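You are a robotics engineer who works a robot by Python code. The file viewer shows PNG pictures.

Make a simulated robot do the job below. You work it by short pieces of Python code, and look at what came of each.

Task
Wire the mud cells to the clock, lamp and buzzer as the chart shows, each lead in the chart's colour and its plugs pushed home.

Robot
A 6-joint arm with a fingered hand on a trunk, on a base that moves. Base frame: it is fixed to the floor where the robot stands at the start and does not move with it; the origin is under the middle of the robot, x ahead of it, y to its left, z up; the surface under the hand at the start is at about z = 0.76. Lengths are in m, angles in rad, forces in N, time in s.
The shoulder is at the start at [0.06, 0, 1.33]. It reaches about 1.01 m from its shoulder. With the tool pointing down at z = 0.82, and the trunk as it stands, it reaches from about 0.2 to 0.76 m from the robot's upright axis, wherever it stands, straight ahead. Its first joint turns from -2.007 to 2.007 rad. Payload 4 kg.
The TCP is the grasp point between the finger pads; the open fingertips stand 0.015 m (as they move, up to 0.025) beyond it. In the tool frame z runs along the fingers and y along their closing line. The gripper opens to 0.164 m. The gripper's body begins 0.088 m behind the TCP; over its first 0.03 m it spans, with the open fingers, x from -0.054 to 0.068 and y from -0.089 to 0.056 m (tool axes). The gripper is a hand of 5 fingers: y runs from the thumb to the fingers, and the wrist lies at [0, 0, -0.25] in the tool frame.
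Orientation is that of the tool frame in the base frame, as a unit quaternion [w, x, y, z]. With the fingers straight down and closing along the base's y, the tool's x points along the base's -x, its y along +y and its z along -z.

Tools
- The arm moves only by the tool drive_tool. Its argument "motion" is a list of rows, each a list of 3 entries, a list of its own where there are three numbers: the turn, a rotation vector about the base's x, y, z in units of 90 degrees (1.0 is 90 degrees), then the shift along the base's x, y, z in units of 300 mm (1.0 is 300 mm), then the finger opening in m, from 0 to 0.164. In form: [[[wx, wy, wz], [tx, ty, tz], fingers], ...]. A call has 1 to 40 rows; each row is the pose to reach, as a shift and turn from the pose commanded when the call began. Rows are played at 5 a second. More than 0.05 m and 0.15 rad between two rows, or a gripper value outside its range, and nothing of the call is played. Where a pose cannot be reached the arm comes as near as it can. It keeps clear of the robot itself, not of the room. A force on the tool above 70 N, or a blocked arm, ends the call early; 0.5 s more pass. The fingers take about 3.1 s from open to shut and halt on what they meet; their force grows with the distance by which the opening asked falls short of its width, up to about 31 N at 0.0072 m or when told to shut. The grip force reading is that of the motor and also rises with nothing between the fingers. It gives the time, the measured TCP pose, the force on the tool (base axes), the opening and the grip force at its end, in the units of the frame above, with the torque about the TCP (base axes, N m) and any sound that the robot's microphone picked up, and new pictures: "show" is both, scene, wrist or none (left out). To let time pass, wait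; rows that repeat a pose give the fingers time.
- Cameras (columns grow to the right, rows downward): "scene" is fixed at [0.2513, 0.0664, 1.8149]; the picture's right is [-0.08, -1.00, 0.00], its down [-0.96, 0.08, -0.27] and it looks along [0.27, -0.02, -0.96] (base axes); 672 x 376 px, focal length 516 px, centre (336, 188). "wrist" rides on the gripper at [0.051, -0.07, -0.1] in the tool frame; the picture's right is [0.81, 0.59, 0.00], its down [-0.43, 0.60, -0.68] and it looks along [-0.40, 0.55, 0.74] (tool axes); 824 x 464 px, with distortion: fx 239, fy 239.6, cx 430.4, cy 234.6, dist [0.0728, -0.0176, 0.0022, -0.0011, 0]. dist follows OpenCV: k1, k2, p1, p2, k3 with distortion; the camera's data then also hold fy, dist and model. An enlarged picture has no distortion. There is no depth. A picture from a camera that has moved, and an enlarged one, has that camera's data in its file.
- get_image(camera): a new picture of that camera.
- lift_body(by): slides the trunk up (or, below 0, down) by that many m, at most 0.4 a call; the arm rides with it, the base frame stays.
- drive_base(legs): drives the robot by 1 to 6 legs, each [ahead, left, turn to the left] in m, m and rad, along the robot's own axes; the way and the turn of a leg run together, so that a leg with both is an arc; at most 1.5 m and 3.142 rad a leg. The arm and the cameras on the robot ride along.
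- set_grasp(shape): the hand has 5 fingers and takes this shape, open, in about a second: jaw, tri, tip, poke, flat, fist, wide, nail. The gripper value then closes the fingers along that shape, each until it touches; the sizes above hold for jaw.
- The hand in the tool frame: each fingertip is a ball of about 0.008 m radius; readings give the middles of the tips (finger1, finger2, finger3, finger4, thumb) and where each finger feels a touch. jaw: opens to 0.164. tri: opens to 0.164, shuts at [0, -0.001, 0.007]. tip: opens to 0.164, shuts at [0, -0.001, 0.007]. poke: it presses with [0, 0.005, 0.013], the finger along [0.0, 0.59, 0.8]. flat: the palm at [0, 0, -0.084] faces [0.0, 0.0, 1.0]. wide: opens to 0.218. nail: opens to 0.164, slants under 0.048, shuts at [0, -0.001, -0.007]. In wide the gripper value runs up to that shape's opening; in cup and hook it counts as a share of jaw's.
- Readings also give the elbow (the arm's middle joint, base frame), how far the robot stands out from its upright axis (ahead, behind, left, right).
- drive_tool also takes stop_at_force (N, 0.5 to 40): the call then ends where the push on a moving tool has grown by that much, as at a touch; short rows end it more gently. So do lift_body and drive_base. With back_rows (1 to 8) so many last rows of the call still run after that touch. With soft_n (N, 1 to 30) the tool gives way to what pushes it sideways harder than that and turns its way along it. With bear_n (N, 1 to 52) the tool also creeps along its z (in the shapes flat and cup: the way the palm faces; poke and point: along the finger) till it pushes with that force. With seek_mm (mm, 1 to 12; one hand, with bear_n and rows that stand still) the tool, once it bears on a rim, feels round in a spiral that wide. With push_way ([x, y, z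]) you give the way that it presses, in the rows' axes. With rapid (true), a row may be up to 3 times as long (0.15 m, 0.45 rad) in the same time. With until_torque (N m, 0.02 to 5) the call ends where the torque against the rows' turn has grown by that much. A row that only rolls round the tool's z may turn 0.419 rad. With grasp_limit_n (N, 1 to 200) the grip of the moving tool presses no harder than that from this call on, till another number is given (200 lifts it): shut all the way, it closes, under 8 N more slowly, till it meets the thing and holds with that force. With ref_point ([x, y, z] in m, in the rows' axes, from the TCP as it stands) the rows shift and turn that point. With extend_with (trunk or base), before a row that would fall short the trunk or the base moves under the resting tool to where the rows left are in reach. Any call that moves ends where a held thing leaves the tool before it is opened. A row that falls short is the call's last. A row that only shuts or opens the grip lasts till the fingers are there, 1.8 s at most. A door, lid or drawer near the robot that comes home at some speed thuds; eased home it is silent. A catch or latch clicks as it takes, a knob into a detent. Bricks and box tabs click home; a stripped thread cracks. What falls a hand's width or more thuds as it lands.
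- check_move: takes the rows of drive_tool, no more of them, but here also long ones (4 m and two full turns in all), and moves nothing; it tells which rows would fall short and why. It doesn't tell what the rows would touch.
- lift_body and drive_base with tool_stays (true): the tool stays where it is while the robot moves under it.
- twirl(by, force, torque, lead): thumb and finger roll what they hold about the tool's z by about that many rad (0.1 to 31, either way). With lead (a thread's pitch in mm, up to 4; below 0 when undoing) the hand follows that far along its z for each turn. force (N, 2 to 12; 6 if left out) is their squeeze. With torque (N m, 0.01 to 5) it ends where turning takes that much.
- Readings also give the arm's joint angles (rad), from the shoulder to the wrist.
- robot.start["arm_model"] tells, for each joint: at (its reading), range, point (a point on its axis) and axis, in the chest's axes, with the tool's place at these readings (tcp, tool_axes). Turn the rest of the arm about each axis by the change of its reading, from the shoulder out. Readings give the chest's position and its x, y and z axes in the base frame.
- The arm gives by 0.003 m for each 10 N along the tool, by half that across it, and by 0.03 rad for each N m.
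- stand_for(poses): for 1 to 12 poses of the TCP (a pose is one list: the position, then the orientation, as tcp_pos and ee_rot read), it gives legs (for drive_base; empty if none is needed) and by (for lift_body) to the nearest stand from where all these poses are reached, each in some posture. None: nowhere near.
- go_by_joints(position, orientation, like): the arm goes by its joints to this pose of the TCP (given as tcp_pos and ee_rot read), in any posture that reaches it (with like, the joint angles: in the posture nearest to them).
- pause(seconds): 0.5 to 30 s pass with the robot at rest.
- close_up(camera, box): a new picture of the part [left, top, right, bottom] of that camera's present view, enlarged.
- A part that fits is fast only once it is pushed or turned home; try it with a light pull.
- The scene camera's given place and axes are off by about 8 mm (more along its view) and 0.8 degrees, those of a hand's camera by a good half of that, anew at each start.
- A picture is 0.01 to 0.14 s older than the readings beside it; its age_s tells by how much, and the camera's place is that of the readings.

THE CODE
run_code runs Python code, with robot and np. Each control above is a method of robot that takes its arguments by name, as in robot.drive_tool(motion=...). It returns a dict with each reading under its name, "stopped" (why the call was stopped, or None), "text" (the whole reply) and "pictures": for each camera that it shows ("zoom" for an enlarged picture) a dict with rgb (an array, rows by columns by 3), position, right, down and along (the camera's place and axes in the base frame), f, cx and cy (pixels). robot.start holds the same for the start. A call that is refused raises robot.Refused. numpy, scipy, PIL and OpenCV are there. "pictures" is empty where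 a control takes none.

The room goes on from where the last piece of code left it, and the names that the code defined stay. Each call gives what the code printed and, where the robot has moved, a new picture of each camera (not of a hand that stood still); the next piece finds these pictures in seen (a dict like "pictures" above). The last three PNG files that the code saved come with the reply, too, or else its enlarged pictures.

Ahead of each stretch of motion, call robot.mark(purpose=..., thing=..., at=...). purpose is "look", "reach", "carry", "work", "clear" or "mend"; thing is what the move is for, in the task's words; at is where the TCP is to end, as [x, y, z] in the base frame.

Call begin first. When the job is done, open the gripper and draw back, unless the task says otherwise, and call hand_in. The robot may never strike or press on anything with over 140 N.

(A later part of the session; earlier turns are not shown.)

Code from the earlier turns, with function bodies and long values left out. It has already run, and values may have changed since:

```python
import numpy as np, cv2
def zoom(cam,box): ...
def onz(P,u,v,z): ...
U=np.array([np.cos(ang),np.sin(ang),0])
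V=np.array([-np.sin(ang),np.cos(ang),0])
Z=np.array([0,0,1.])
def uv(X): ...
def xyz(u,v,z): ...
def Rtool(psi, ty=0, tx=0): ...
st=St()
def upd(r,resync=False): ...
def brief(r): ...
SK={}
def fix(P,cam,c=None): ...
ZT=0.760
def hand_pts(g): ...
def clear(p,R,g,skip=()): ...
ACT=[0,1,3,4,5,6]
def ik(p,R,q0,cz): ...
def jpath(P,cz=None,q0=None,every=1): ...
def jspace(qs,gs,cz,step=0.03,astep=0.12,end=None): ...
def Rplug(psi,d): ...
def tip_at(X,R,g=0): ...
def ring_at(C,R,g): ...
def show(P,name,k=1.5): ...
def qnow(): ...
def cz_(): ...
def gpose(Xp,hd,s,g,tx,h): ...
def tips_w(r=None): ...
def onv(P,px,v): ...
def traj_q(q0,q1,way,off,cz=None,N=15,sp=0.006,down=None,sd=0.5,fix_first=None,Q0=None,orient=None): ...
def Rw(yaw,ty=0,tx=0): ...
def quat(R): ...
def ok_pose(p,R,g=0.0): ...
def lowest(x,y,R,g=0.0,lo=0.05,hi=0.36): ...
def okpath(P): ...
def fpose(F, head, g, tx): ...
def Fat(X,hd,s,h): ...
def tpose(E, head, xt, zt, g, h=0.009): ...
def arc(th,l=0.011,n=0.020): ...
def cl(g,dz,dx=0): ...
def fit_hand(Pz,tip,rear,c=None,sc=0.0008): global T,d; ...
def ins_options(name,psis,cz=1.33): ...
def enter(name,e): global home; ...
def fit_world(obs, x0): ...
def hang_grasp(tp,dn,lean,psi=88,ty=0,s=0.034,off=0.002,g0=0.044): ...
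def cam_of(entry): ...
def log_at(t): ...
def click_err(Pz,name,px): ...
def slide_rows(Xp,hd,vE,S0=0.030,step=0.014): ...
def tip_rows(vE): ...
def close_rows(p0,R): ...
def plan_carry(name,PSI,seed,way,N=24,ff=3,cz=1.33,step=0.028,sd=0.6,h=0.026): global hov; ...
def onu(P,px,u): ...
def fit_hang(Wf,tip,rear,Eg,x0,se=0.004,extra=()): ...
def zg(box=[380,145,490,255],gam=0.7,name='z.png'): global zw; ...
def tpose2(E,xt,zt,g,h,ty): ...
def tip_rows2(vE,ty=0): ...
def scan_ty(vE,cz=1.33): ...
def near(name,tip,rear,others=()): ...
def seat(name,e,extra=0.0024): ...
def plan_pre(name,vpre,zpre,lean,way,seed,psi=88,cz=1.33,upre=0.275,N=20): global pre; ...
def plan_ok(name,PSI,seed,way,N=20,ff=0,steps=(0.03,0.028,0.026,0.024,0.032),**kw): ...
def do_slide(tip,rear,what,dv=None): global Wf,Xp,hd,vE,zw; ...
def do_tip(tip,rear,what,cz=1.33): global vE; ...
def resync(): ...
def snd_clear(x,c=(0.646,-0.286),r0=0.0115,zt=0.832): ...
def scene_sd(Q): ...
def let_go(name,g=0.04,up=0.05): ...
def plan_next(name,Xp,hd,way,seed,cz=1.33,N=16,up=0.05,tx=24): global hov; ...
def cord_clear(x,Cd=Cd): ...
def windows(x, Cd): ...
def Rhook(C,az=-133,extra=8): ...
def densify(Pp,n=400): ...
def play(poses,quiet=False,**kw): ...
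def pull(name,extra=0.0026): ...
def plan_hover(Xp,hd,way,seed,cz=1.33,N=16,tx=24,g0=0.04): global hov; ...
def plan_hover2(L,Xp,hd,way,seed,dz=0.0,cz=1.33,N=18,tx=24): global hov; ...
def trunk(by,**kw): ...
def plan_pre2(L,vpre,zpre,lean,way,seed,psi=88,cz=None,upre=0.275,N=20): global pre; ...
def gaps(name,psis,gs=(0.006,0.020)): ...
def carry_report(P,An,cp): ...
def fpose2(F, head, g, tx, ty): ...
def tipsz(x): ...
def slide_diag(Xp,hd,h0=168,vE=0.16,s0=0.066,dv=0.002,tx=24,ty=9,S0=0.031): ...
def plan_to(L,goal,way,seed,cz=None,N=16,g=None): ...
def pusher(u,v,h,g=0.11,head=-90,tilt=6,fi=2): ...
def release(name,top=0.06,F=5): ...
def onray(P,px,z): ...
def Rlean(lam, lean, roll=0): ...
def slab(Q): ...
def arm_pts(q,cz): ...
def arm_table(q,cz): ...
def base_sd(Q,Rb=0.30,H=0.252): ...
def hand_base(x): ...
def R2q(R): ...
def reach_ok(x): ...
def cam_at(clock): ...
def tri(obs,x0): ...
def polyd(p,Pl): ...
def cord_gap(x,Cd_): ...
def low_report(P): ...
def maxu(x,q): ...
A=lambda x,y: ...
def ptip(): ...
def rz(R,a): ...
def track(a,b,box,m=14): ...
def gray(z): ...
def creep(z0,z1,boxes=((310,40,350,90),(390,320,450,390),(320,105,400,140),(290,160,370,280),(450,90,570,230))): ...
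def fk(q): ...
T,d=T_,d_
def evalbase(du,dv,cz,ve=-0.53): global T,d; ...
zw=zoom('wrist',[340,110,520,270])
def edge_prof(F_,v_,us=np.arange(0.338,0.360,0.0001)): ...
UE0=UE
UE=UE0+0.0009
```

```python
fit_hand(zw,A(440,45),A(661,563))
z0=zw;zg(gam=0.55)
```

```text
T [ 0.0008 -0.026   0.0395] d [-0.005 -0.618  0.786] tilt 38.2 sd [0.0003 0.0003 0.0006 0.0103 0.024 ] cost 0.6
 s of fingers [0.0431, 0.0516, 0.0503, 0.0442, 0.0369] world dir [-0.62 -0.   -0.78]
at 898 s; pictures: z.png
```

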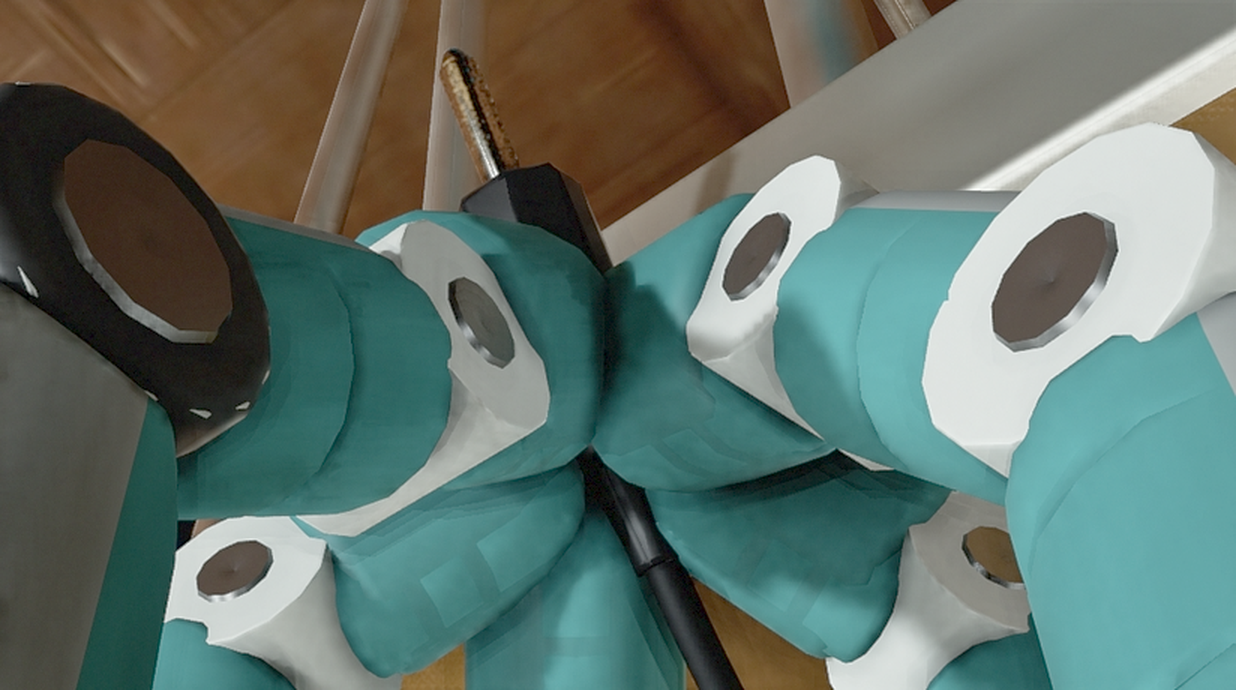

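```python
fit_hand(zw,A(452,52),A(659,561))
gaps('CHALK-',[-160,-150,-140,-130,-120,-112,-105])
for cz in (1.18,1.23,1.29):
    for ps in (-112,-125,-140,-150):
        x=tip_at(SK['CHALK-']-0.018*Z,Rplug(ps,d),0.006);q,e,_=ik(x[0],x[1],np.array([0.0,1.0,0,1.8,0.2,0.85,-2.8]),cz);print(cz,ps,q[ACT].round(2))
    x=tip_at(xyz(0.285,-0.45,1.04),Rplug(150,d),0.006);q,e,_=ik(x[0],x[1],np.array([0.5,0.3,0,2.3,0.2,0.85,-1.6]),cz);print('   top',q[ACT].round(2))
    for u_,ln in ((0.275,26),(0.33,33)):
        x=ring_at(xyz(u_,-0.30,0.64),Rtool(90,0,-ln),0.05);q,e,pts=ik(x[0],x[1],np.array([-0.2,1.7,0,2.2,0,-1.2,0]),cz);print('    hang',q[ACT].round(2))
```

```text
T [ 0.0008 -0.0244  0.0409] d [-0.006 -0.581  0.814] tilt 35.5 sd [0.0003 0.0003 0.0006 0.0097 0.0208] cost 0.6
 s of fingers [0.0435, 0.0515, 0.0502, 0.0445, 0.0375] world dir [-0.58 -0.   -0.81]
-160 [[(8.4, 'CHALK', 'f5.0')], [(4.3, 'CHALK', 'f5.0'), (8.2, 'plugCHALK+', 'f3.0')]]
-150 [[(8.4, 'CHALK', 'f5.0'), (12.0, 'plugCHALK+', 'f3.0')], [(4.3, 'CHALK', 'f5.0'), (6.7, 'plugCHALK+', 'f3.0')]]
-140 [[(8.4, 'CHALK', 'f5.0'), (11.3, 'plugCHALK+', 'f3.0')], [(4.3, 'CHALK', 'f5.0'), (5.9, 'plugCHALK+', 'f3.0')]]
-130 [[(8.4, 'CHALK', 'f5.0'), (10.1, 'plugCHALK+', 'f3.0')], [(4.3, 'CHALK', 'f5.0'), (5.3, 'plugCHALK+', 'f3.0')]]
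-120 [[(8.4, 'CHALK', 'f5.0'), (8.9, 'plugCHALK+', 'f3.1')], [(4.3, 'CHALK', 'f5.0'), (4.8, 'plugCHALK+', 'f3.0')]]
-112 [[(8.4, 'CHALK', 'f5.0'), (8.4, 'plugCHALK+', 'f3.1')], [(4.3, 'CHALK', 'f5.0'), (5.1, 'plugCHALK+', 'f3.0')]]
-105 [[(8.4, 'CHALK', 'f5.0'), (8.5, 'plugCHALK+', 'f3.1')], [(4.3, 'CHALK', 'f5.0'), (5.9, 'plugCHALK+', 'f3.0')]]
1.18 -112 [-0.15  0.84  1.78  0.19  1.13 -2.97]
1.18 -125 [-0.09  0.82  1.82  0.3   1.08 -2.89]
1.18 -140 [-0.02  0.79  1.9   0.43  1.01 -2.81]
1.18 -150 [ 0.02  0.77  1.95  0.53  0.96 -2.77]
   top [ 0.73 -0.17  2.48  0.6   1.2  -2.34]
    hang [-0.49  1.39  2.44  0.12 -1.13  0.18]
    hang [-0.44  1.38  2.37  0.12 -1.18  0.13]
1.23 -112 [-0.15  0.96  1.73  0.19  1.06 -2.99]
1.23 -125 [-0.09  0.94  1.77  0.31  1.02 -2.91]
1.23 -140 [-0.02  0.91  1.84  0.45  0.95 -2.85]
1.23 -150 [ 0.02  0.89  1.9   0.56  0.9  -2.82]
   top [ 0.73 -0.05  2.52  0.64  1.07 -2.44]
    hang [-0.49  1.53  2.3   0.12 -1.13  0.18]
    hang [-0.44  1.52  2.23  0.12 -1.18  0.13]
1.29 -112 [-0.15  1.11  1.64  0.2   1.   -3.  ]
1.29 -125 [-0.09  1.09  1.69  0.32  0.96 -2.94]
1.29 -140 [-0.02  1.07  1.76  0.47  0.89 -2.88]
1.29 -150 [ 0.02  1.05  1.81  0.59  0.84 -2.87]
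   top [ 0.73  0.14  2.54  0.72  0.91 -2.59]
    hang [-0.49  1.68  2.12  0.12 -1.11  0.18]
    hang [-0.44  1.68  2.05  0.12 -1.16  0.13]
at 898 s; pictures: none, as the robot has not moved
```

```python
z0=zw
robot.mark(purpose='carry',thing='black lead to CHALK -',at=[float(a) for a in SK['CHALK-']+0.065*Z])
r=trunk(0.17);zg(gam=0.55)
```

```text
trunk dz 0.1690 None
t 900.5 uvz [ 0.3415 -0.5286  0.9468] err mm [-0.5 -0.6 -2. ] deg [0.1  0.04 0.03] F [-0.3, -0.6, 0.1] T [0.02, -0.03, 0.01] gap 0.0168 grip 14.6 stopped None
  q [0.344, 0.4, 0.0, 2.356, 0.002, 0.393, -0.574] chest [0.0534, -0.3155, 1.248]
   fingertips: [[0.0086, -0.0017, 0.0038], [0.0075, 0.007, 0.002], [-0.0079, 0.0066, 0.0038], [-0.0093, -0.0018, 0.0027], [-0.0005, -0.0088, 0.003]]
   touch: [-, [0.0056, 0.0045, 0.0057], [-0.0049, 0.0053, 0.004], -, -]
at 900 s; pictures: scene, wrist, z.png
```

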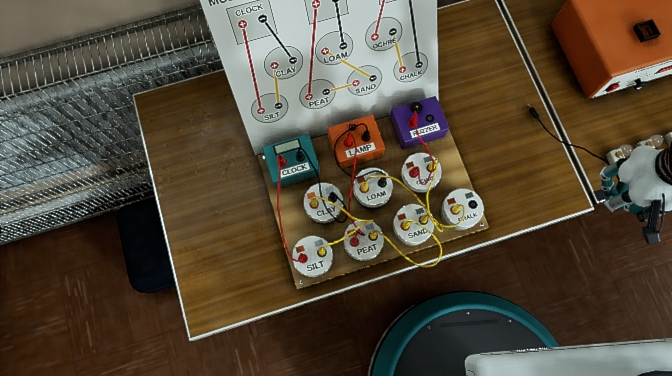

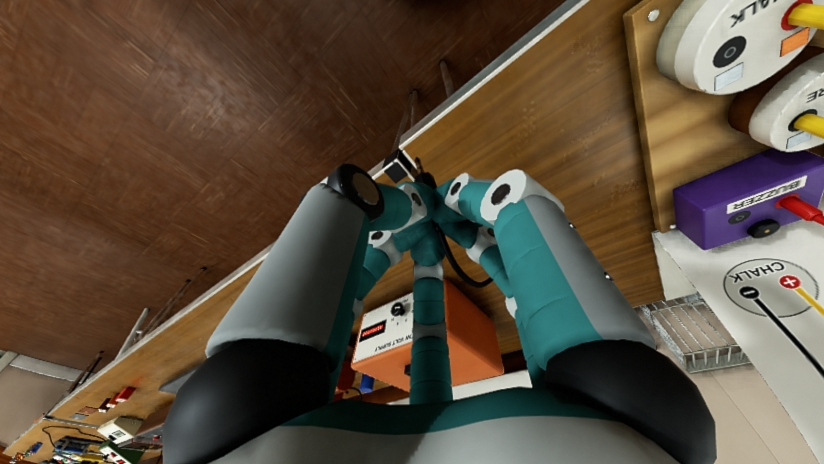

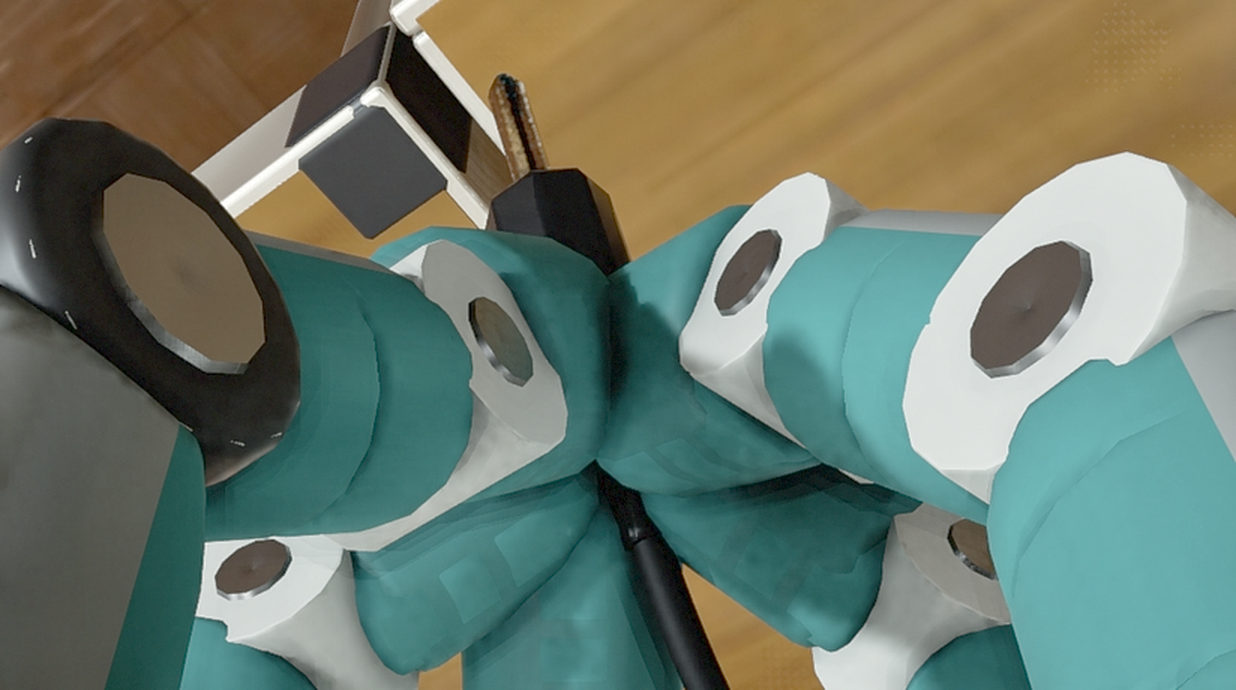

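```python
fit_hand(zw,A(503,77),A(642,533),c=np.array([0.0003,-0.0005,0.004]))
z0=zw;zg(gam=0.55);creep(z0,zw,boxes=((325,45,365,100),(400,330,450,380),(325,108,410,150),(290,160,370,280),(450,110,570,240)))
print(st.last['text'])
```

```text
T [ 0.0015 -0.0177  0.0464] d [-0.007 -0.389  0.921] tilt 22.9 sd [0.0003 0.0003 0.0007 0.0079 0.0123] cost 2.4
 s of fingers [0.0455, 0.0505, 0.0486, 0.0463, 0.0434] world dir [-0.39 -0.01 -0.92]
[(-0.0, -0.0, 1.0), (0.0, 0.0, 1.0), (0.1, -0.0, 1.0), (0.0, 0.0, 1.0), (-0.0, 0.0, 1.0)]
clock: 900.5
tcp_pos: [0.4513, -0.4386, 0.9468]
ee_rot: [-0.002, 0.623, 0.783, -0.001]
force: [-0.3, -0.6, 0.1]
torque: [0.02, -0.03, 0.01]
finger_gap: 0.0168
finger_force: 14.6
shape: jaw
fingertips: [[0.0086, -0.0017, 0.0038], [0.0075, 0.007, 0.002], [-0.0079, 0.0066, 0.0038], [-0.0093, -0.0018, 0.0027], [-0.0005, -0.0088, 0.003]]
touch: [-, [0.0056, 0.0045, 0.0057], [-0.0049, 0.0053, 0.004], -, -]
joint angles: [0.344, 0.4, 0.0, 2.356, 0.002, 0.393, -0.574]
elbow: [0.2736, -0.3752, 1.5571]
trunk travel left (down, up): [-0.777, 0.213]
robot x, y, heading: [0.0507, -0.3193, -0.006]
stands out: [0.459, 0.324, 0.308, 0.308]
chest position: [0.0534, -0.3155, 1.248]
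chest axes: [[1.0, -0.0031, -0.001], [0.0031, 1.0, -0.0004], [0.001, 0.0004, 1.0]]
at 900 s; pictures: z.png
```

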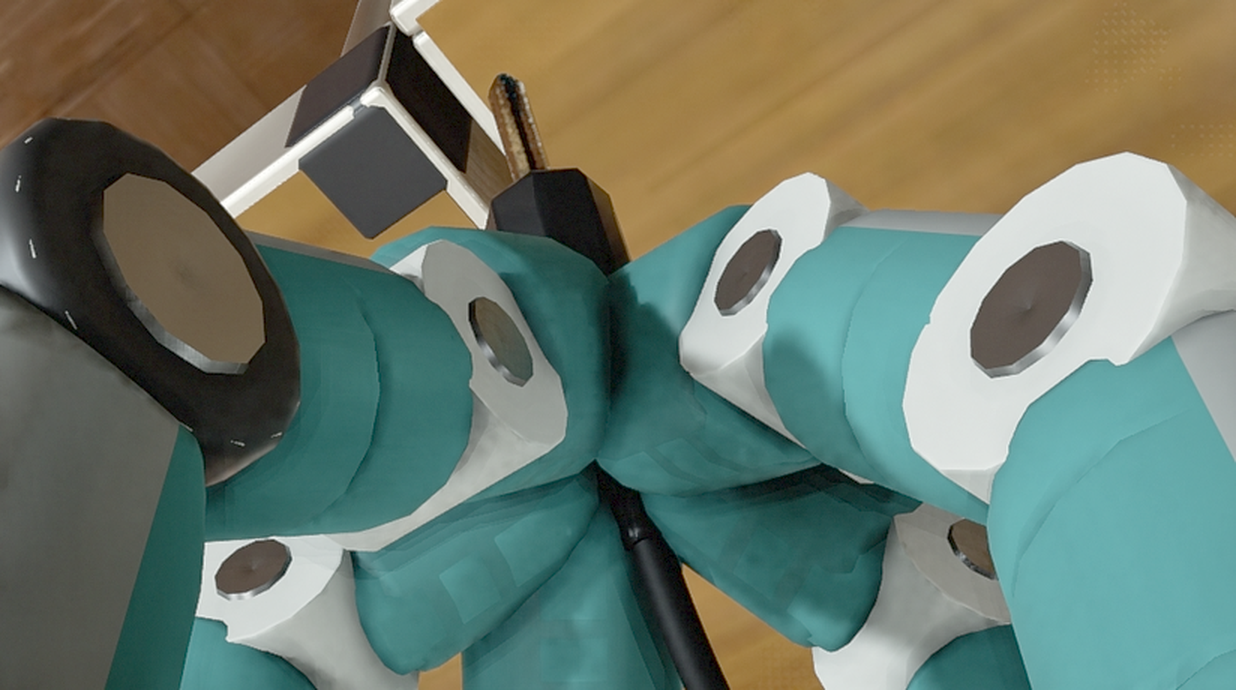

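```python
for i in (81,82,88,89,107,108,129,130,149,150,207,208,231,232,261,262):
    l=st.log[i];print(i,l['clock'],l['finger_gap'],l['finger_force'],[x for x in l['text'].split('\n') if x.startswith('touch') or 'stopped' in x],np.array(l['fingertips'])[[0,3,4]].round(4).tolist())
```

```text
81 233.4 0.0306 9.6 ['touch: [-, [0.0055, 0.0095, 0.0085], [-0.0071, 0.0103, 0.0098], -, -]'] [[0.0109, -0.0042, 0.0008], [-0.0101, -0.004, -0.0009], [0.0001, -0.0146, 0.0022]]
82 240.8 0.0 10.2 [] [[0.0072, -0.0026, 0.0097], [-0.0082, -0.0035, 0.0091], [0.0008, -0.0088, 0.0082]]
88 255.2 0.0188 14.7 ['touch: [[0.0052, -0.0038, 0.0057], [0.0034, 0.0046, 0.003], [-0.0039, 0.0038, 0.0052], [-0.0065, -0.0029, 0.0048], [-0.0018, -0.0077, 0.0044]]'] [[0.0095, -0.0033, 0.0017], [-0.0086, -0.0028, 0.0023], [-0.0009, -0.011, 0.0038]]
89 262.5 0.0165 15.1 ['touch: [[0.0058, -0.0035, 0.0085], [0.0046, 0.0062, 0.0102], [-0.0035, 0.0049, 0.009], [-0.005, -0.0028, 0.0067], [0.0002, -0.0046, 0.0038]]'] [[0.0085, -0.0034, 0.0026], [-0.0083, -0.0031, 0.0019], [-0.0008, -0.0088, 0.0021]]
107 312.8 0.0177 15.9 ['touch: [[0.005, -0.0019, 0.0053], [0.0041, 0.0047, 0.004], [-0.0053, 0.0049, 0.0042], [-0.0058, -0.0016, 0.0036], -]'] [[0.0086, -0.0026, 0.0024], [-0.009, -0.0026, 0.003], [-0.0001, -0.0105, 0.0033]]
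108 320.3 0.0176 14.8 ['touch: [[0.0058, -0.0018, 0.0041], [0.0049, 0.0049, 0.0039], [-0.004, 0.0051, 0.0043], [-0.0067, -0.0017, 0.004], -]'] [[0.0086, -0.0026, 0.0024], [-0.0095, -0.0028, 0.0018], [-0.0001, -0.0105, 0.0033]]
129 375.1 0.0185 14.9 ['touch: [[0.0061, -0.0025, 0.0038], [0.0046, 0.0049, 0.0037], [-0.0041, 0.004, 0.0027], [-0.0066, -0.0027, 0.0054], [0.001, -0.0054, 0.0053]]'] [[0.0099, -0.0029, 0.0024], [-0.0085, -0.0037, 0.0026], [0.0008, -0.0113, 0.0029]]
130 375.9 0.0185 14.9 ['touch: [[0.0056, -0.0022, 0.0039], [0.0036, 0.0051, 0.004], [-0.0046, 0.0038, 0.003], [-0.0059, -0.0024, 0.0056], [0.0013, -0.0062, 0.0042]]'] [[0.0099, -0.0029, 0.0024], [-0.0085, -0.0037, 0.0026], [0.0008, -0.0113, 0.0029]]
149 434.5 0.0175 14.8 ['touch: [[0.0058, -0.0028, 0.004], [0.0045, 0.0055, 0.0035], [-0.0037, 0.0039, 0.003], [-0.0052, -0.0001, 0.0052], [0.0017, -0.0053, 0.0042]]'] [[0.0101, -0.0042, 0.0032], [-0.009, -0.0034, 0.0027], [0.0005, -0.0112, 0.0028]]
150 435.8 0.0175 14.4 ['touch: [[0.0053, -0.0031, 0.0046], [0.0042, 0.005, 0.0037], [-0.0028, 0.0031, 0.0025], [-0.0046, -0.0008, 0.0046], [0.0007, -0.0063, 0.0054]]'] [[0.0101, -0.0042, 0.0032], [-0.009, -0.0034, 0.0027], [0.0005, -0.0112, 0.0028]]
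207 568.4 0.0203 15.4 ['touch: [[0.0068, -0.0014, 0.0048], [0.0035, 0.0049, 0.0042], [-0.0037, 0.0055, 0.0041], [-0.0058, -0.0022, 0.0047], [0.0, -0.0066, 0.0041]]'] [[0.0105, -0.0041, 0.0029], [-0.0092, -0.0047, 0.0019], [-0.0002, -0.0109, 0.0024]]
208 570.1 0.0203 15.0 ['touch: [[0.0057, -0.002, 0.0043], [0.0035, 0.0052, 0.0039], [-0.0035, 0.0056, 0.0039], [-0.0052, -0.0018, 0.0042], [-0.0004, -0.0067, 0.0042]]'] [[0.0105, -0.0041, 0.0029], [-0.0092, -0.0047, 0.0019], [-0.0002, -0.0109, 0.0024]]
231 632.7 0.0202 14.1 ['touch: [[0.0065, -0.0019, 0.0044], [0.004, 0.0055, 0.0033], [-0.0038, 0.0053, 0.0048], [-0.0052, -0.0019, 0.0045], [-0.0002, -0.0072, 0.007]]'] [[0.0104, -0.0039, 0.0028], [-0.01, -0.0039, 0.0037], [-0.0007, -0.0121, 0.003]]
232 639.7 0.0201 14.6 ['touch: [[0.0053, -0.002, 0.0035], [0.0038, 0.0047, 0.0045], [-0.0042, 0.0048, 0.0036], [-0.0048, -0.001, 0.0047], [0.0002, -0.0066, 0.0067]]'] [[0.0104, -0.0028, 0.002], [-0.01, -0.0039, 0.0037], [-0.0005, -0.0117, 0.003]]
261 714.2 0.0201 15.0 ['touch: [[0.0064, -0.0019, 0.0054], [0.0039, 0.0046, 0.0048], [-0.0039, 0.0055, 0.0039], [-0.0066, -0.0031, 0.0036], [-0.0006, -0.007, 0.0045]]'] [[0.0095, -0.0039, 0.0031], [-0.0097, -0.0041, 0.0031], [0.0001, -0.0123, 0.0024]]
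262 720.6 0.0198 15.3 ['touch: [[0.0053, -0.0023, 0.0055], [0.0035, 0.0051, 0.0037], [-0.0043, 0.0051, 0.0037], [-0.0059, -0.0021, 0.0043], [-0.0002, -0.0074, 0.0053]]'] [[0.0095, -0.0039, 0.0031], [-0.0097, -0.0041, 0.0031], [-0.0011, -0.0113, 0.0035]]
at 900 s; pictures: none, as the robot has not moved
```

```python
z0=zw
r=robot.pause(seconds=0.5);upd(r);brief(r)
zg(gam=0.45);creep(z0,zw,boxes=((325,45,365,100),(400,330,450,380),(325,108,410,150),(290,160,370,280),(450,110,570,240)))
zs=zoom('scene',[570,165,660,225]);show(np.clip((zs['rgb']/255.)**0.6*255,0,255).astype(np.uint8),'s.png',1.5)
```

```text
t 901.0 uvz [ 0.3414 -0.5286  0.947 ] err mm [-0.6 -0.6 -1.8] deg [0.1  0.04 0.03] F [0.6, -0.2, 0.5] T [0.03, -0.02, -0.01] gap 0.0168 grip 14.4 stopped None
  q [0.344, 0.4, 0.0, 2.356, 0.002, 0.393, -0.574] chest [0.0533, -0.3156, 1.2481]
   mean force: [-0.06, -0.04, 0.14]
   fingertips: [[0.0086, -0.0017, 0.0038], [0.0075, 0.007, 0.002], [-0.0079, 0.0066, 0.0038], [-0.0093, -0.0018, 0.0027], [-0.0005, -0.0088, 0.003]]
   touch: [-, [0.0054, 0.0056, 0.0055], [-0.0055, 0.0056, 0.0037], -, -]
[(0.2, -0.5, 0.97), (-0.0, 0.2, 0.99), (0.2, 0.0, 1.0), (0.0, 0.0, 1.0), (0.0, 0.1, 1.0)]
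at 901 s; pictures: scene, wrist, z.png, s.png
```

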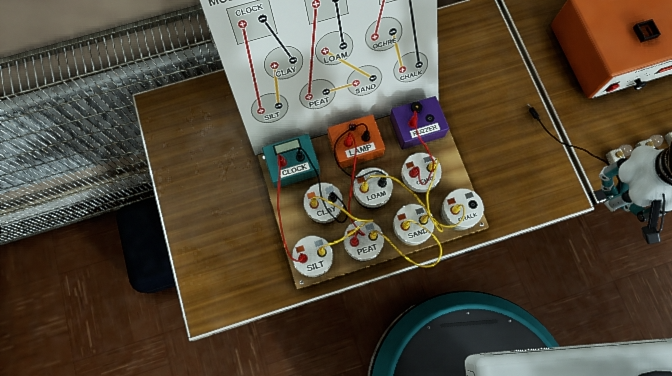

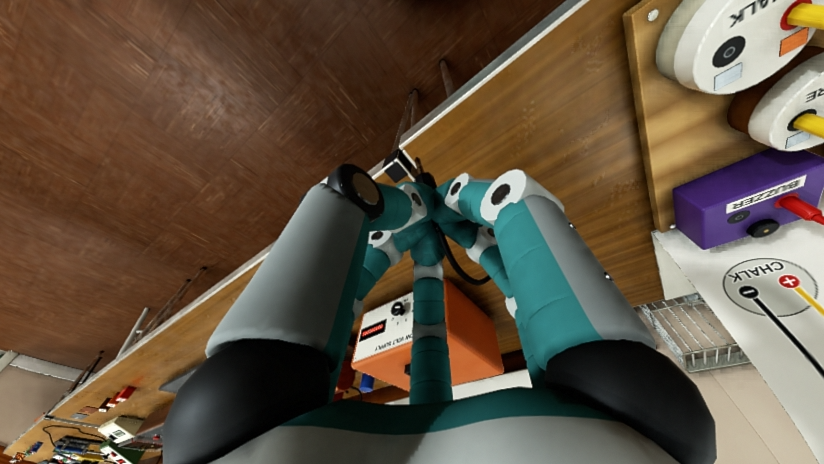

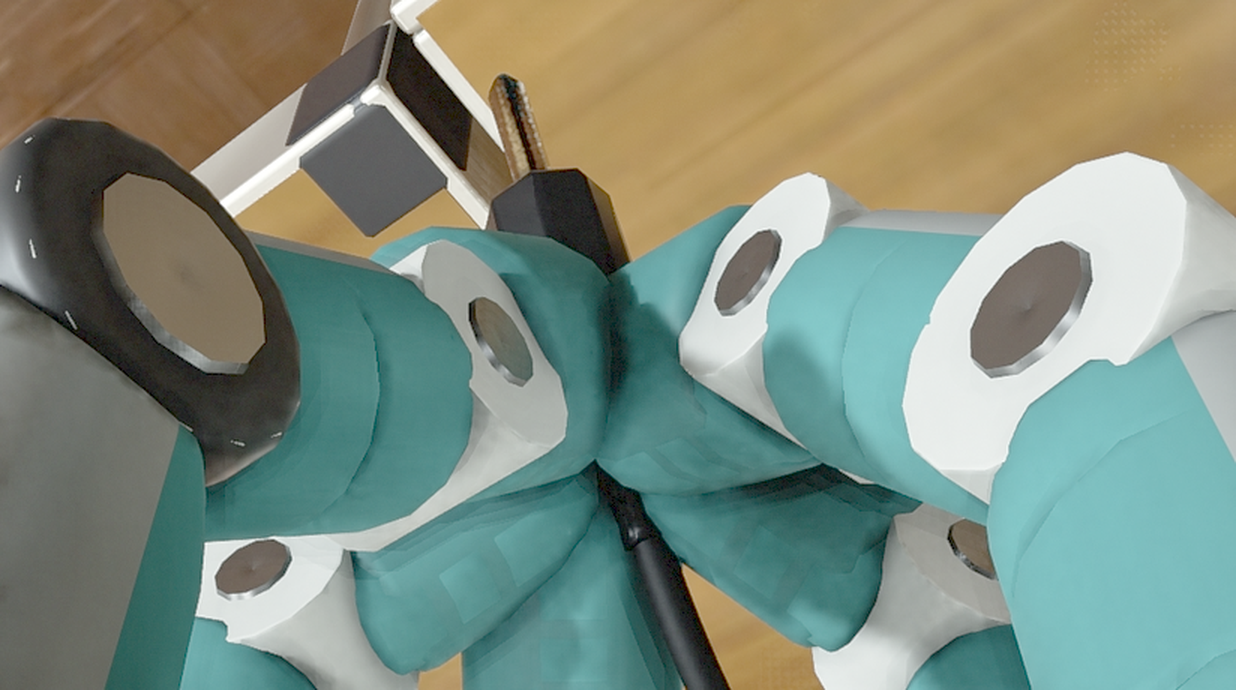

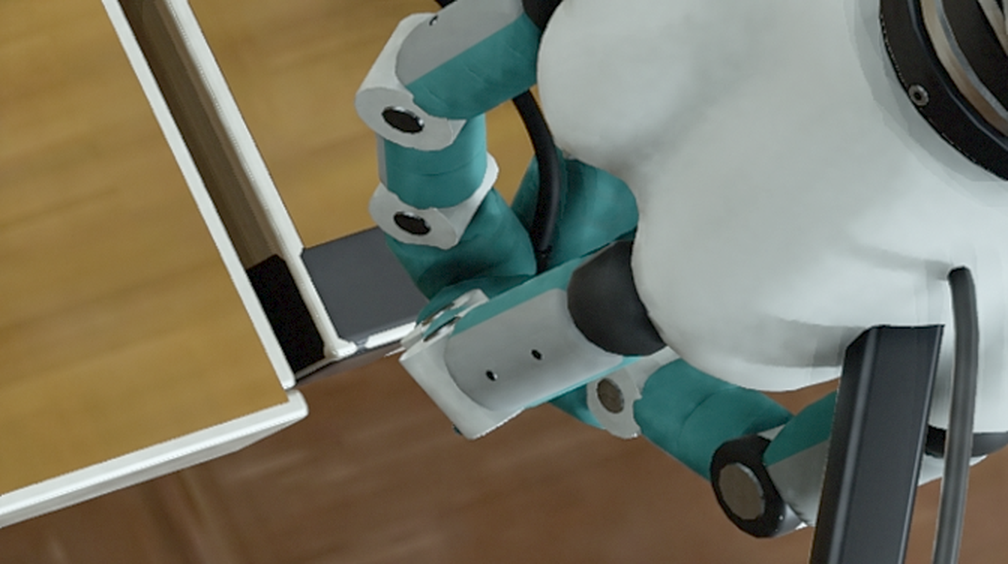

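```python
UE=UE0
Sf=fix(seen['scene'],'scene');print('far plug',uv(onz(Sf,528,105,ZT+0.006)).round(3),uv(onz(Sf,540,122,ZT+0.006)).round(3))
vh=-0.49
goal=ring_at(xyz(0.331,vh,0.632),Rtool(90,0,-33),0.0)
way=[xyz(0.335,-0.525,0.87),xyz(0.30,-0.512,0.80),xyz(0.268,-0.50,0.745),xyz(0.285,-0.492,0.675)]
q1=ik(goal[0],goal[1],np.array([0.7,1.55,0,2.2,-0.55,-1.0,-0.5]),cz_())[0];print(q1.round(2))
Q=traj_q(qnow(),q1,way,np.zeros(3),cz=cz_(),N=22)
P=jspace(Q,np.zeros(len(Q)),cz_(),step=0.022,astep=0.09,end=goal);print(okpath(P));jpath(P,every=3)
for i,x in enumerate(P):
    H,lab=hand_pts(0.006);Qh=x[0]+H[:,:3]@x[1].T
    print(i,uv(x[0]).round(3),clear(x[0],x[1],0.006),'tip',uv(x[0]+x[1]@T).round(3),'leg %.3f'%(np.hypot(Qh[:,0]-0.512,Qh[:,1]+0.416)-H[:,3]-0.015).min(),'win %.0f'%np.degrees(np.arctan2(x[1][:,1]@V,x[1][:,1]@U)))
print(clear(goal[0],goal[1],0.036))
```

```text
far plug [ 0.604 -0.539  0.766] [ 0.559 -0.548  0.766]
[ 0.58  1.51  0.    2.06 -0.51 -0.93 -0.39]
True
0 [ 0.34  0.43  2.36 -0.01  0.36 -0.57] dq 0.04 e 0.0002 margin 0.21 elbow [ 0.19 -0.43  1.55] wrist [ 0.34 -0.53  1.19]
3 [ 0.34  0.61  2.36 -0.07  0.12 -0.54] dq 0.08 e 0.0000 margin 0.20 elbow [ 0.23 -0.46  1.52] wrist [ 0.33 -0.52  1.13]
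6 [ 0.38  0.78  2.38 -0.15 -0.1  -0.5 ] dq 0.07 e 0.0001 margin 0.19 elbow [ 0.27 -0.49  1.47] wrist [ 0.29 -0.51  1.07]
9 [ 0.46  0.96  2.38 -0.22 -0.3  -0.47] dq 0.06 e 0.0000 margin 0.18 elbow [ 0.28 -0.53  1.42] wrist [ 0.25 -0.5   1.02]
12 [ 0.53  1.19  2.3  -0.33 -0.54 -0.44] dq 0.08 e 0.0000 margin 0.27 elbow [ 0.29 -0.57  1.34] wrist [ 0.22 -0.5   0.95]
15 [ 0.57  1.42  2.15 -0.45 -0.8  -0.41] dq 0.09 e 0.0000 margin 0.42 elbow [ 0.29 -0.59  1.26] wrist [ 0.19 -0.49  0.88]
17 [ 0.58  1.51  2.06 -0.51 -0.93 -0.39] dq 0.04 e 0.0000 margin 0.49 elbow [ 0.29 -0.59  1.23] wrist [ 0.19 -0.49  0.85]
max dq 0.09 max e 0.0002 min margin 0.18
0 [ 0.342 -0.528  0.938] (0.1623, 'table', 'f2.0') tip [ 0.324 -0.527  0.892] leg -0.007 win 0
1 [ 0.341 -0.528  0.917] (0.1413, 'table', 'f2.0') tip [ 0.324 -0.527  0.871] leg -0.005 win 1
2 [ 0.339 -0.527  0.896] (0.1204, 'table', 'f2.0') tip [ 0.322 -0.527  0.85 ] leg -0.001 win 2
3 [ 0.336 -0.526  0.876] (0.0997, 'table', 'f2.0') tip [ 0.32  -0.527  0.829] leg 0.003 win 2
4 [ 0.331 -0.524  0.855] (0.0797, 'table', 'f2.0') tip [ 0.316 -0.525  0.808] leg 0.010 win 3
5 [ 0.322 -0.521  0.837] (0.0624, 'table', 'f2.0') tip [ 0.307 -0.522  0.789] leg 0.020 win 3
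6 [ 0.312 -0.517  0.819] (0.0489, 'table', 'f2.0') tip [ 0.297 -0.518  0.771] leg 0.032 win 3
7 [ 0.301 -0.513  0.801] (0.0408, 'table', 'f3.0') tip [ 0.287 -0.513  0.754] leg 0.044 win 2
8 [ 0.289 -0.509  0.784] (0.0412, 'table', 'f3.0') tip [ 0.276 -0.509  0.736] leg 0.058 win 1
9 [ 0.277 -0.505  0.768] (0.0449, 'table', 'f3.1') tip [ 0.264 -0.504  0.72 ] leg 0.072 win 0
10 [ 0.269 -0.501  0.749] (0.045, 'table', 'f2.1') tip [ 0.258 -0.499  0.701] leg 0.081 win -1
11 [ 0.27  -0.498  0.728] (0.0384, 'table', 'f2.2') tip [ 0.261 -0.496  0.679] leg 0.082 win -1
12 [ 0.274 -0.496  0.708] (0.0342, 'table', 'f2.2') tip [ 0.267 -0.494  0.659] leg 0.080 win -1
13 [ 0.28  -0.494  0.688] (0.0309, 'table', 'f2.2') tip [ 0.276 -0.491  0.638] leg 0.077 win -1
14 [ 0.289 -0.491  0.669] (0.0259, 'table', 'f2.2') tip [ 0.289 -0.489  0.619] leg 0.072 win -1
15 [ 0.303 -0.49   0.653] (0.0213, 'table', 'f2.2') tip [ 0.307 -0.488  0.604] leg 0.062 win -1
16 [ 0.319 -0.49   0.642] (0.0172, 'table', 'f2.2') tip [ 0.328 -0.488  0.593] leg 0.050 win -0
17 [ 0.328 -0.49   0.637] (0.0157, 'table', 'f2.2') tip [ 0.338 -0.488  0.589] leg 0.044 win -0
(0.0106, 'table', 'f2.2')
at 901 s; pictures: scene, wrist
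```

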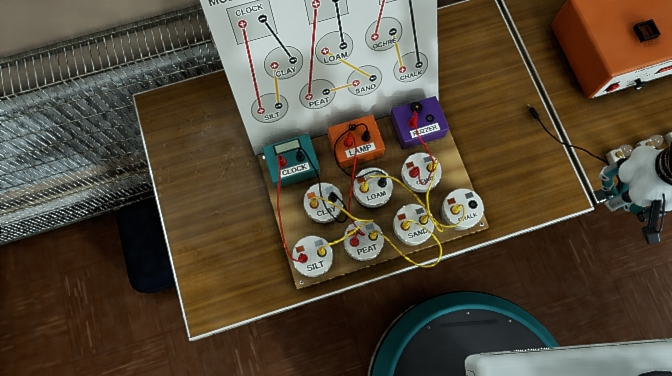

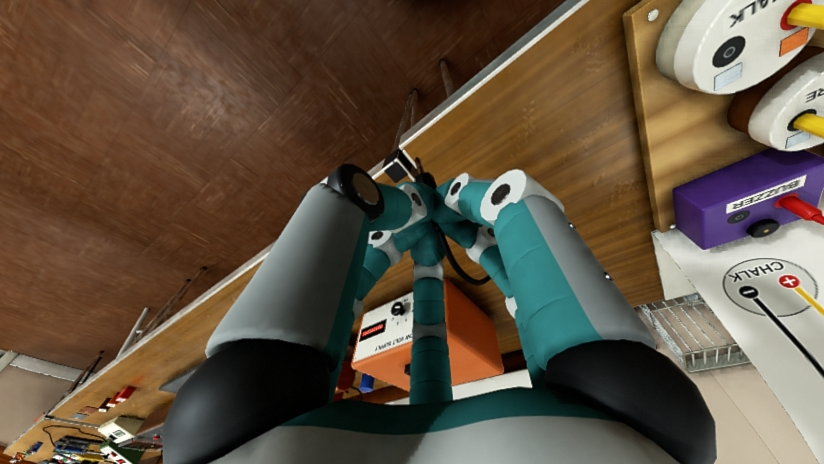

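```python
robot.mark(purpose='mend',thing='black lead, hang its plug over the edge for a firmer grip',at=[float(a) for a in P[-1][0]])
r=play(P)
zw=zoom('wrist',[340,110,520,270]);Wf=fix(zw,'wrist');show(np.clip((zw['rgb']/255.)**0.5*255,0,255).astype(np.uint8),'z.png',1.5)
zs=zoom('scene',[480,100,640,250]);show(zs,'s.png',1.5)
```

```text
t 904.9 uvz [ 0.3272 -0.4916  0.6361] err mm [-0.1 -1.7 -0.9] deg [ 0.33  0.04 -0.06] F [0.8, 0.2, 0.2] T [0.01, 0.04, 0.0] gap 0.0168 grip 15.6 stopped None
  q [0.576, 1.513, 0.0, 2.065, -0.517, -0.929, -0.386] chest [0.0535, -0.316, 1.2481]
   fingertips: [[0.0082, -0.0024, 0.0031], [0.0075, 0.007, 0.002], [-0.0079, 0.0066, 0.0038], [-0.0082, -0.0015, 0.0026], [-0.0005, -0.0088, 0.003]]
   touch: [-, [0.0051, 0.0056, 0.0054], [-0.0058, 0.005, 0.0052], -, -]
   joints allow a turn about the tool's z of: [3.316, -2.618]
at 905 s; pictures: scene, wrist, z.png, s.png
```

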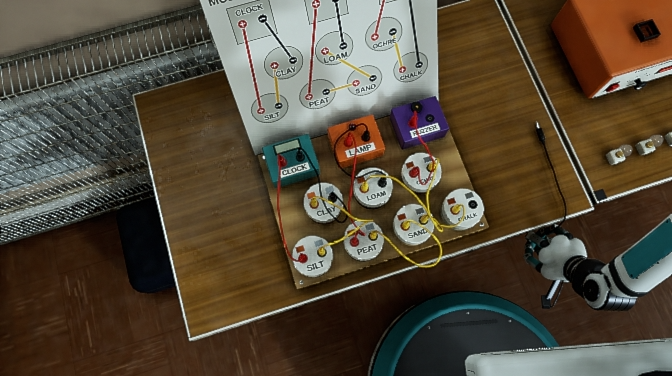

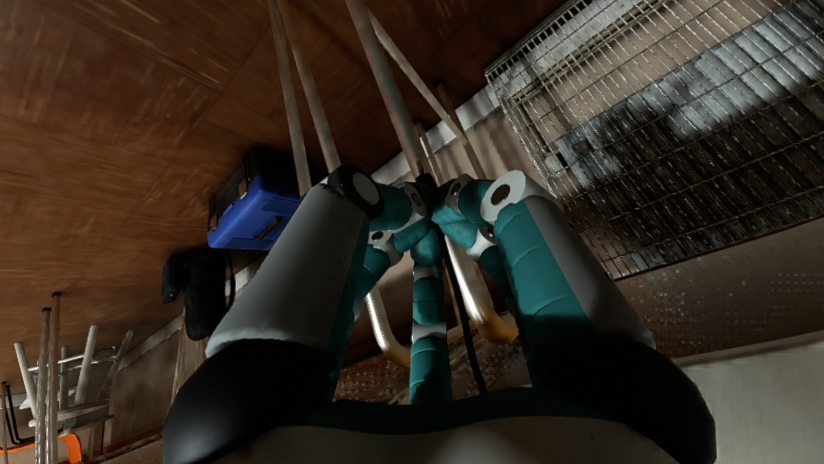

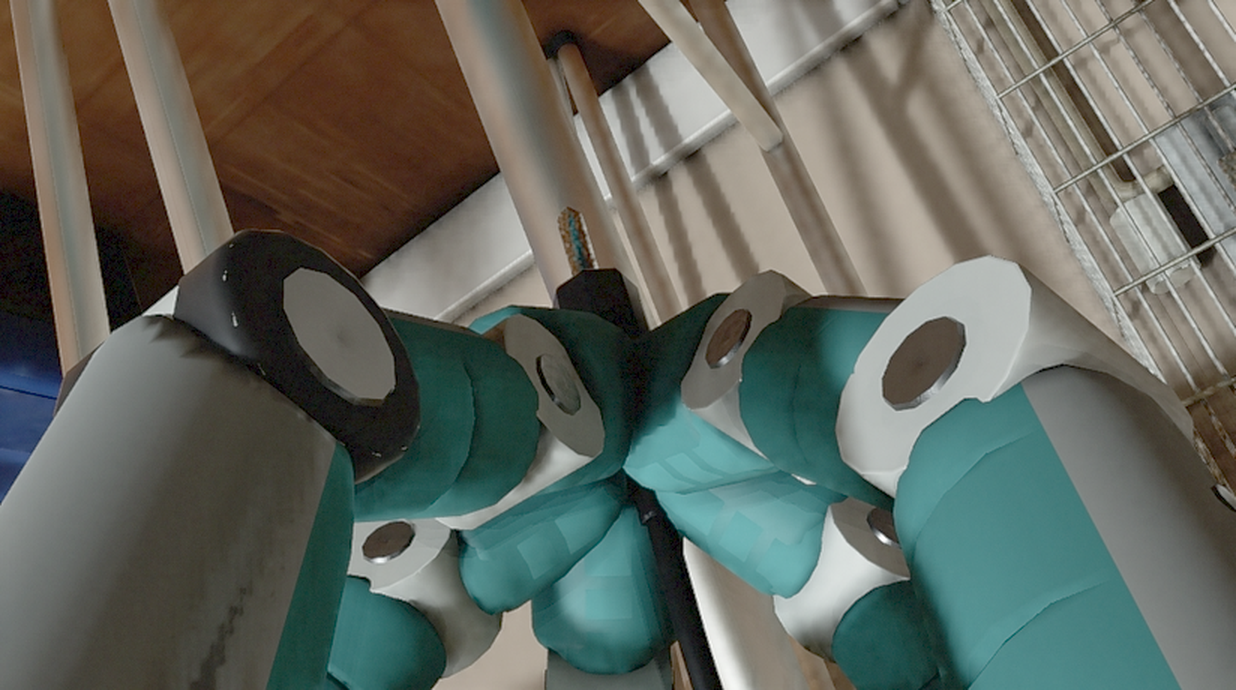

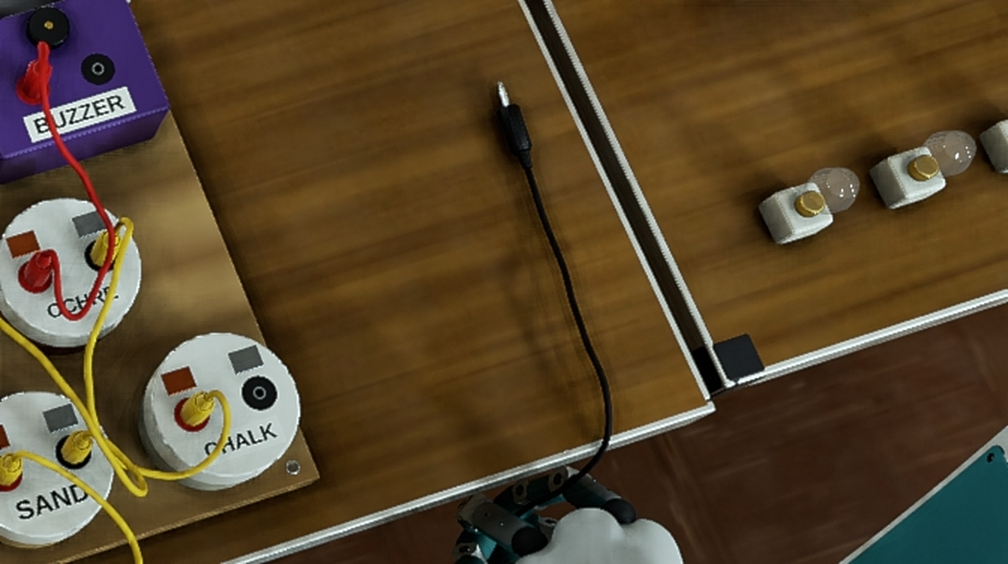

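```python
r=play([(st.p.copy(),st.R.copy(),0.011)])
zw=zoom('wrist',[340,110,520,270]);Wf=fix(zw,'wrist');show(np.clip((zw['rgb']/255.)**0.5*255,0,255).astype(np.uint8),'z.png',1.5)
zs=zoom('scene',[480,100,640,250]);show(zs,'s.png',1.5)
```

```text
t 905.8 uvz [ 0.3271 -0.4917  0.6363] err mm [-0.2 -1.8 -0.7] deg [ 0.33  0.04 -0.06] F [-1.0, -0.2, -1.0] T [-0.04, -0.01, 0.0] gap 0.0168 grip 15.1 stopped None
  q [0.576, 1.513, 0.0, 2.066, -0.517, -0.929, -0.386] chest [0.0528, -0.3188, 1.248]
   mean force: [-0.13, -0.05, 0.12]
   fingertips: [[0.0082, -0.0024, 0.0031], [0.0075, 0.007, 0.002], [-0.0079, 0.0066, 0.0038], [-0.0082, -0.0015, 0.0026], [-0.0005, -0.0088, 0.003]]
   touch: [-, [0.0042, 0.0046, 0.0054], [-0.0052, 0.005, 0.0049], -, -]
   joints allow a turn about the tool's z of: [3.316, -2.618]
at 906 s; pictures: scene, wrist, z.png, s.png
```

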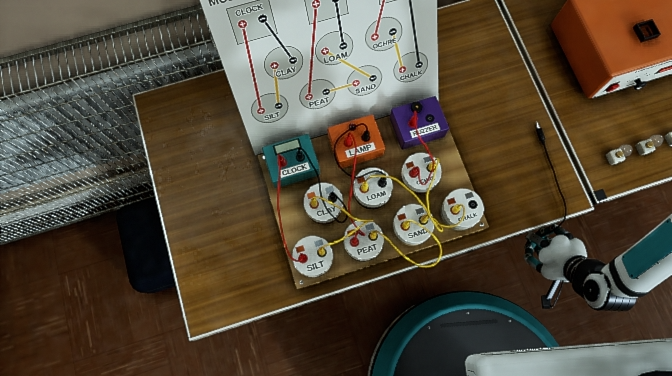

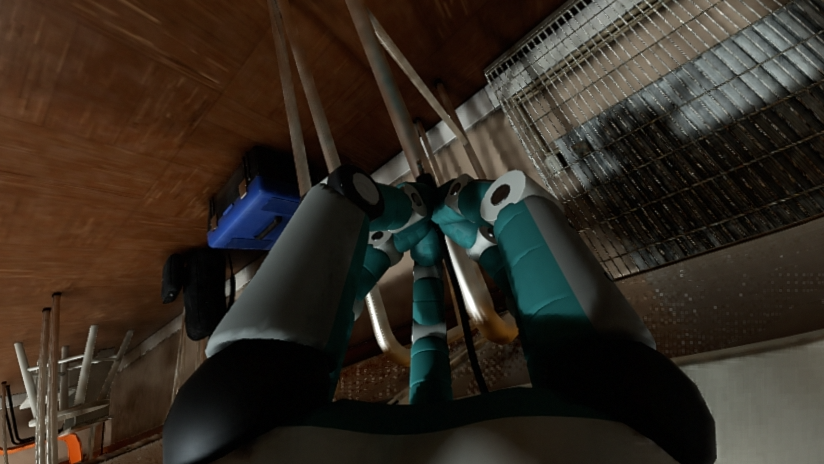

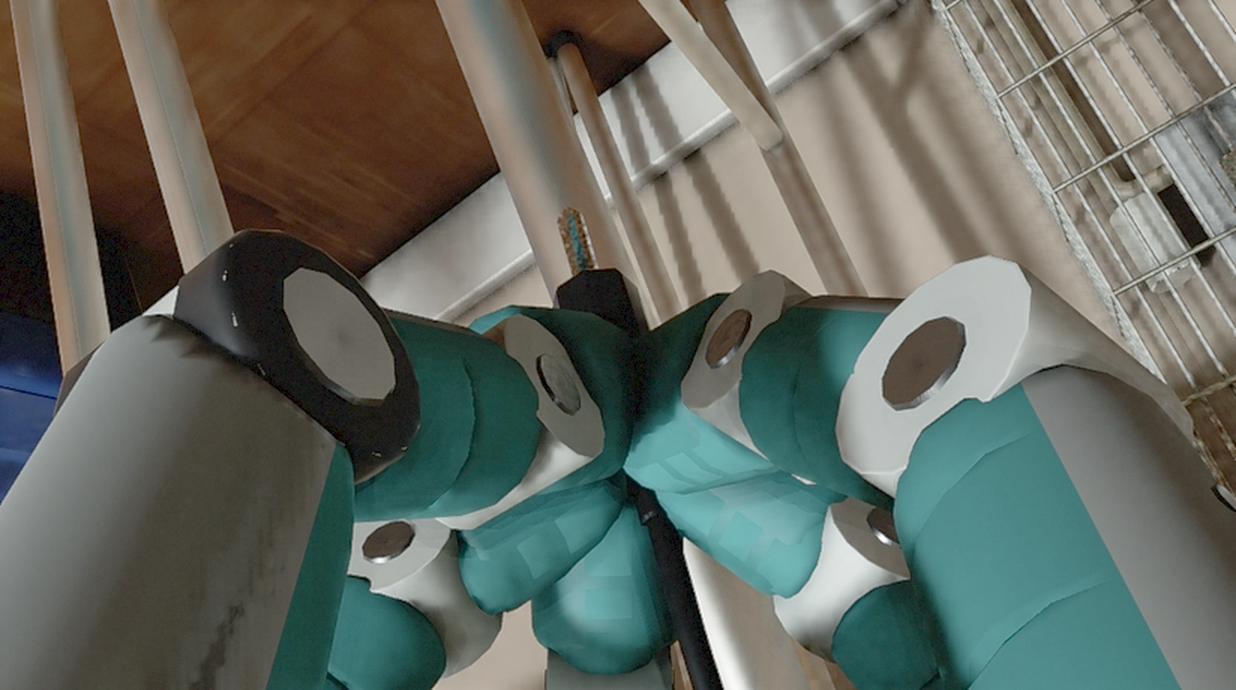

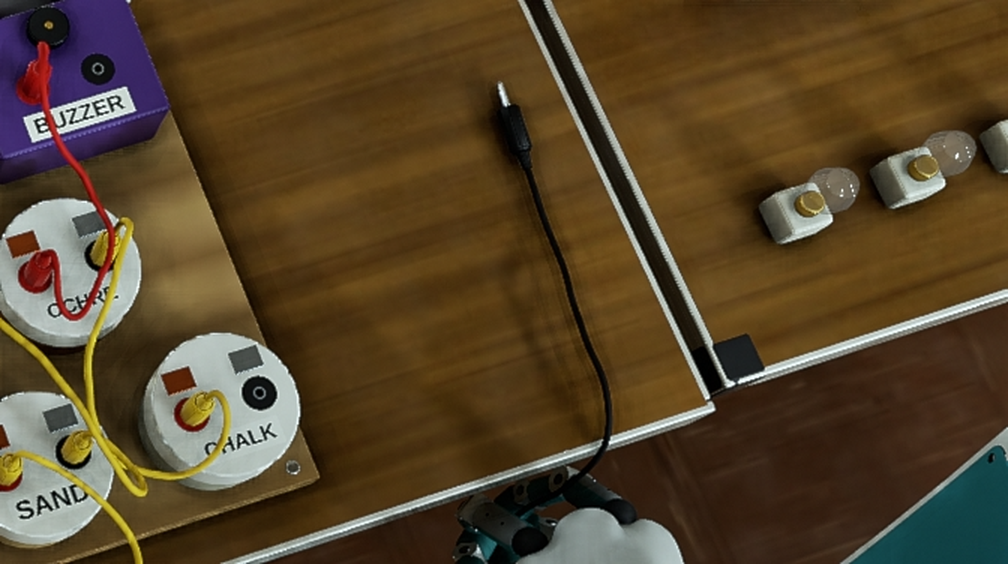

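```python
r=play([(st.p.copy(),st.R.copy(),0.038)])
zw=zoom('wrist',[340,110,520,270]);Wf=fix(zw,'wrist');show(np.clip((zw['rgb']/255.)**0.5*255,0,255).astype(np.uint8),'z.png',1.5)
zs=zoom('scene',[480,100,640,290]);show(zs,'s.png',1.5)
```

```text
t 906.9 uvz [ 0.3271 -0.4917  0.6363] err mm [-0.2 -1.8 -0.7] deg [ 0.33  0.04 -0.06] F [0.7, -0.9, 0.9] T [0.03, -0.01, 0.03] gap 0.0393 grip 0.1 stopped None
  q [0.576, 1.513, 0.0, 2.066, -0.517, -0.929, -0.386] chest [0.0528, -0.3188, 1.248]
   mean force: [0.15, -0.01, -0.03]
   fingertips: [[0.0265, -0.0081, 0.0065], [0.0161, 0.0218, 0.0053], [-0.0161, 0.0218, 0.0063], [-0.0243, -0.0089, 0.006], [-0.0003, -0.0269, 0.006]]
   joints allow a turn about the tool's z of: [3.316, -2.618]
at 908 s; pictures: scene, wrist, z.png, s.png
```

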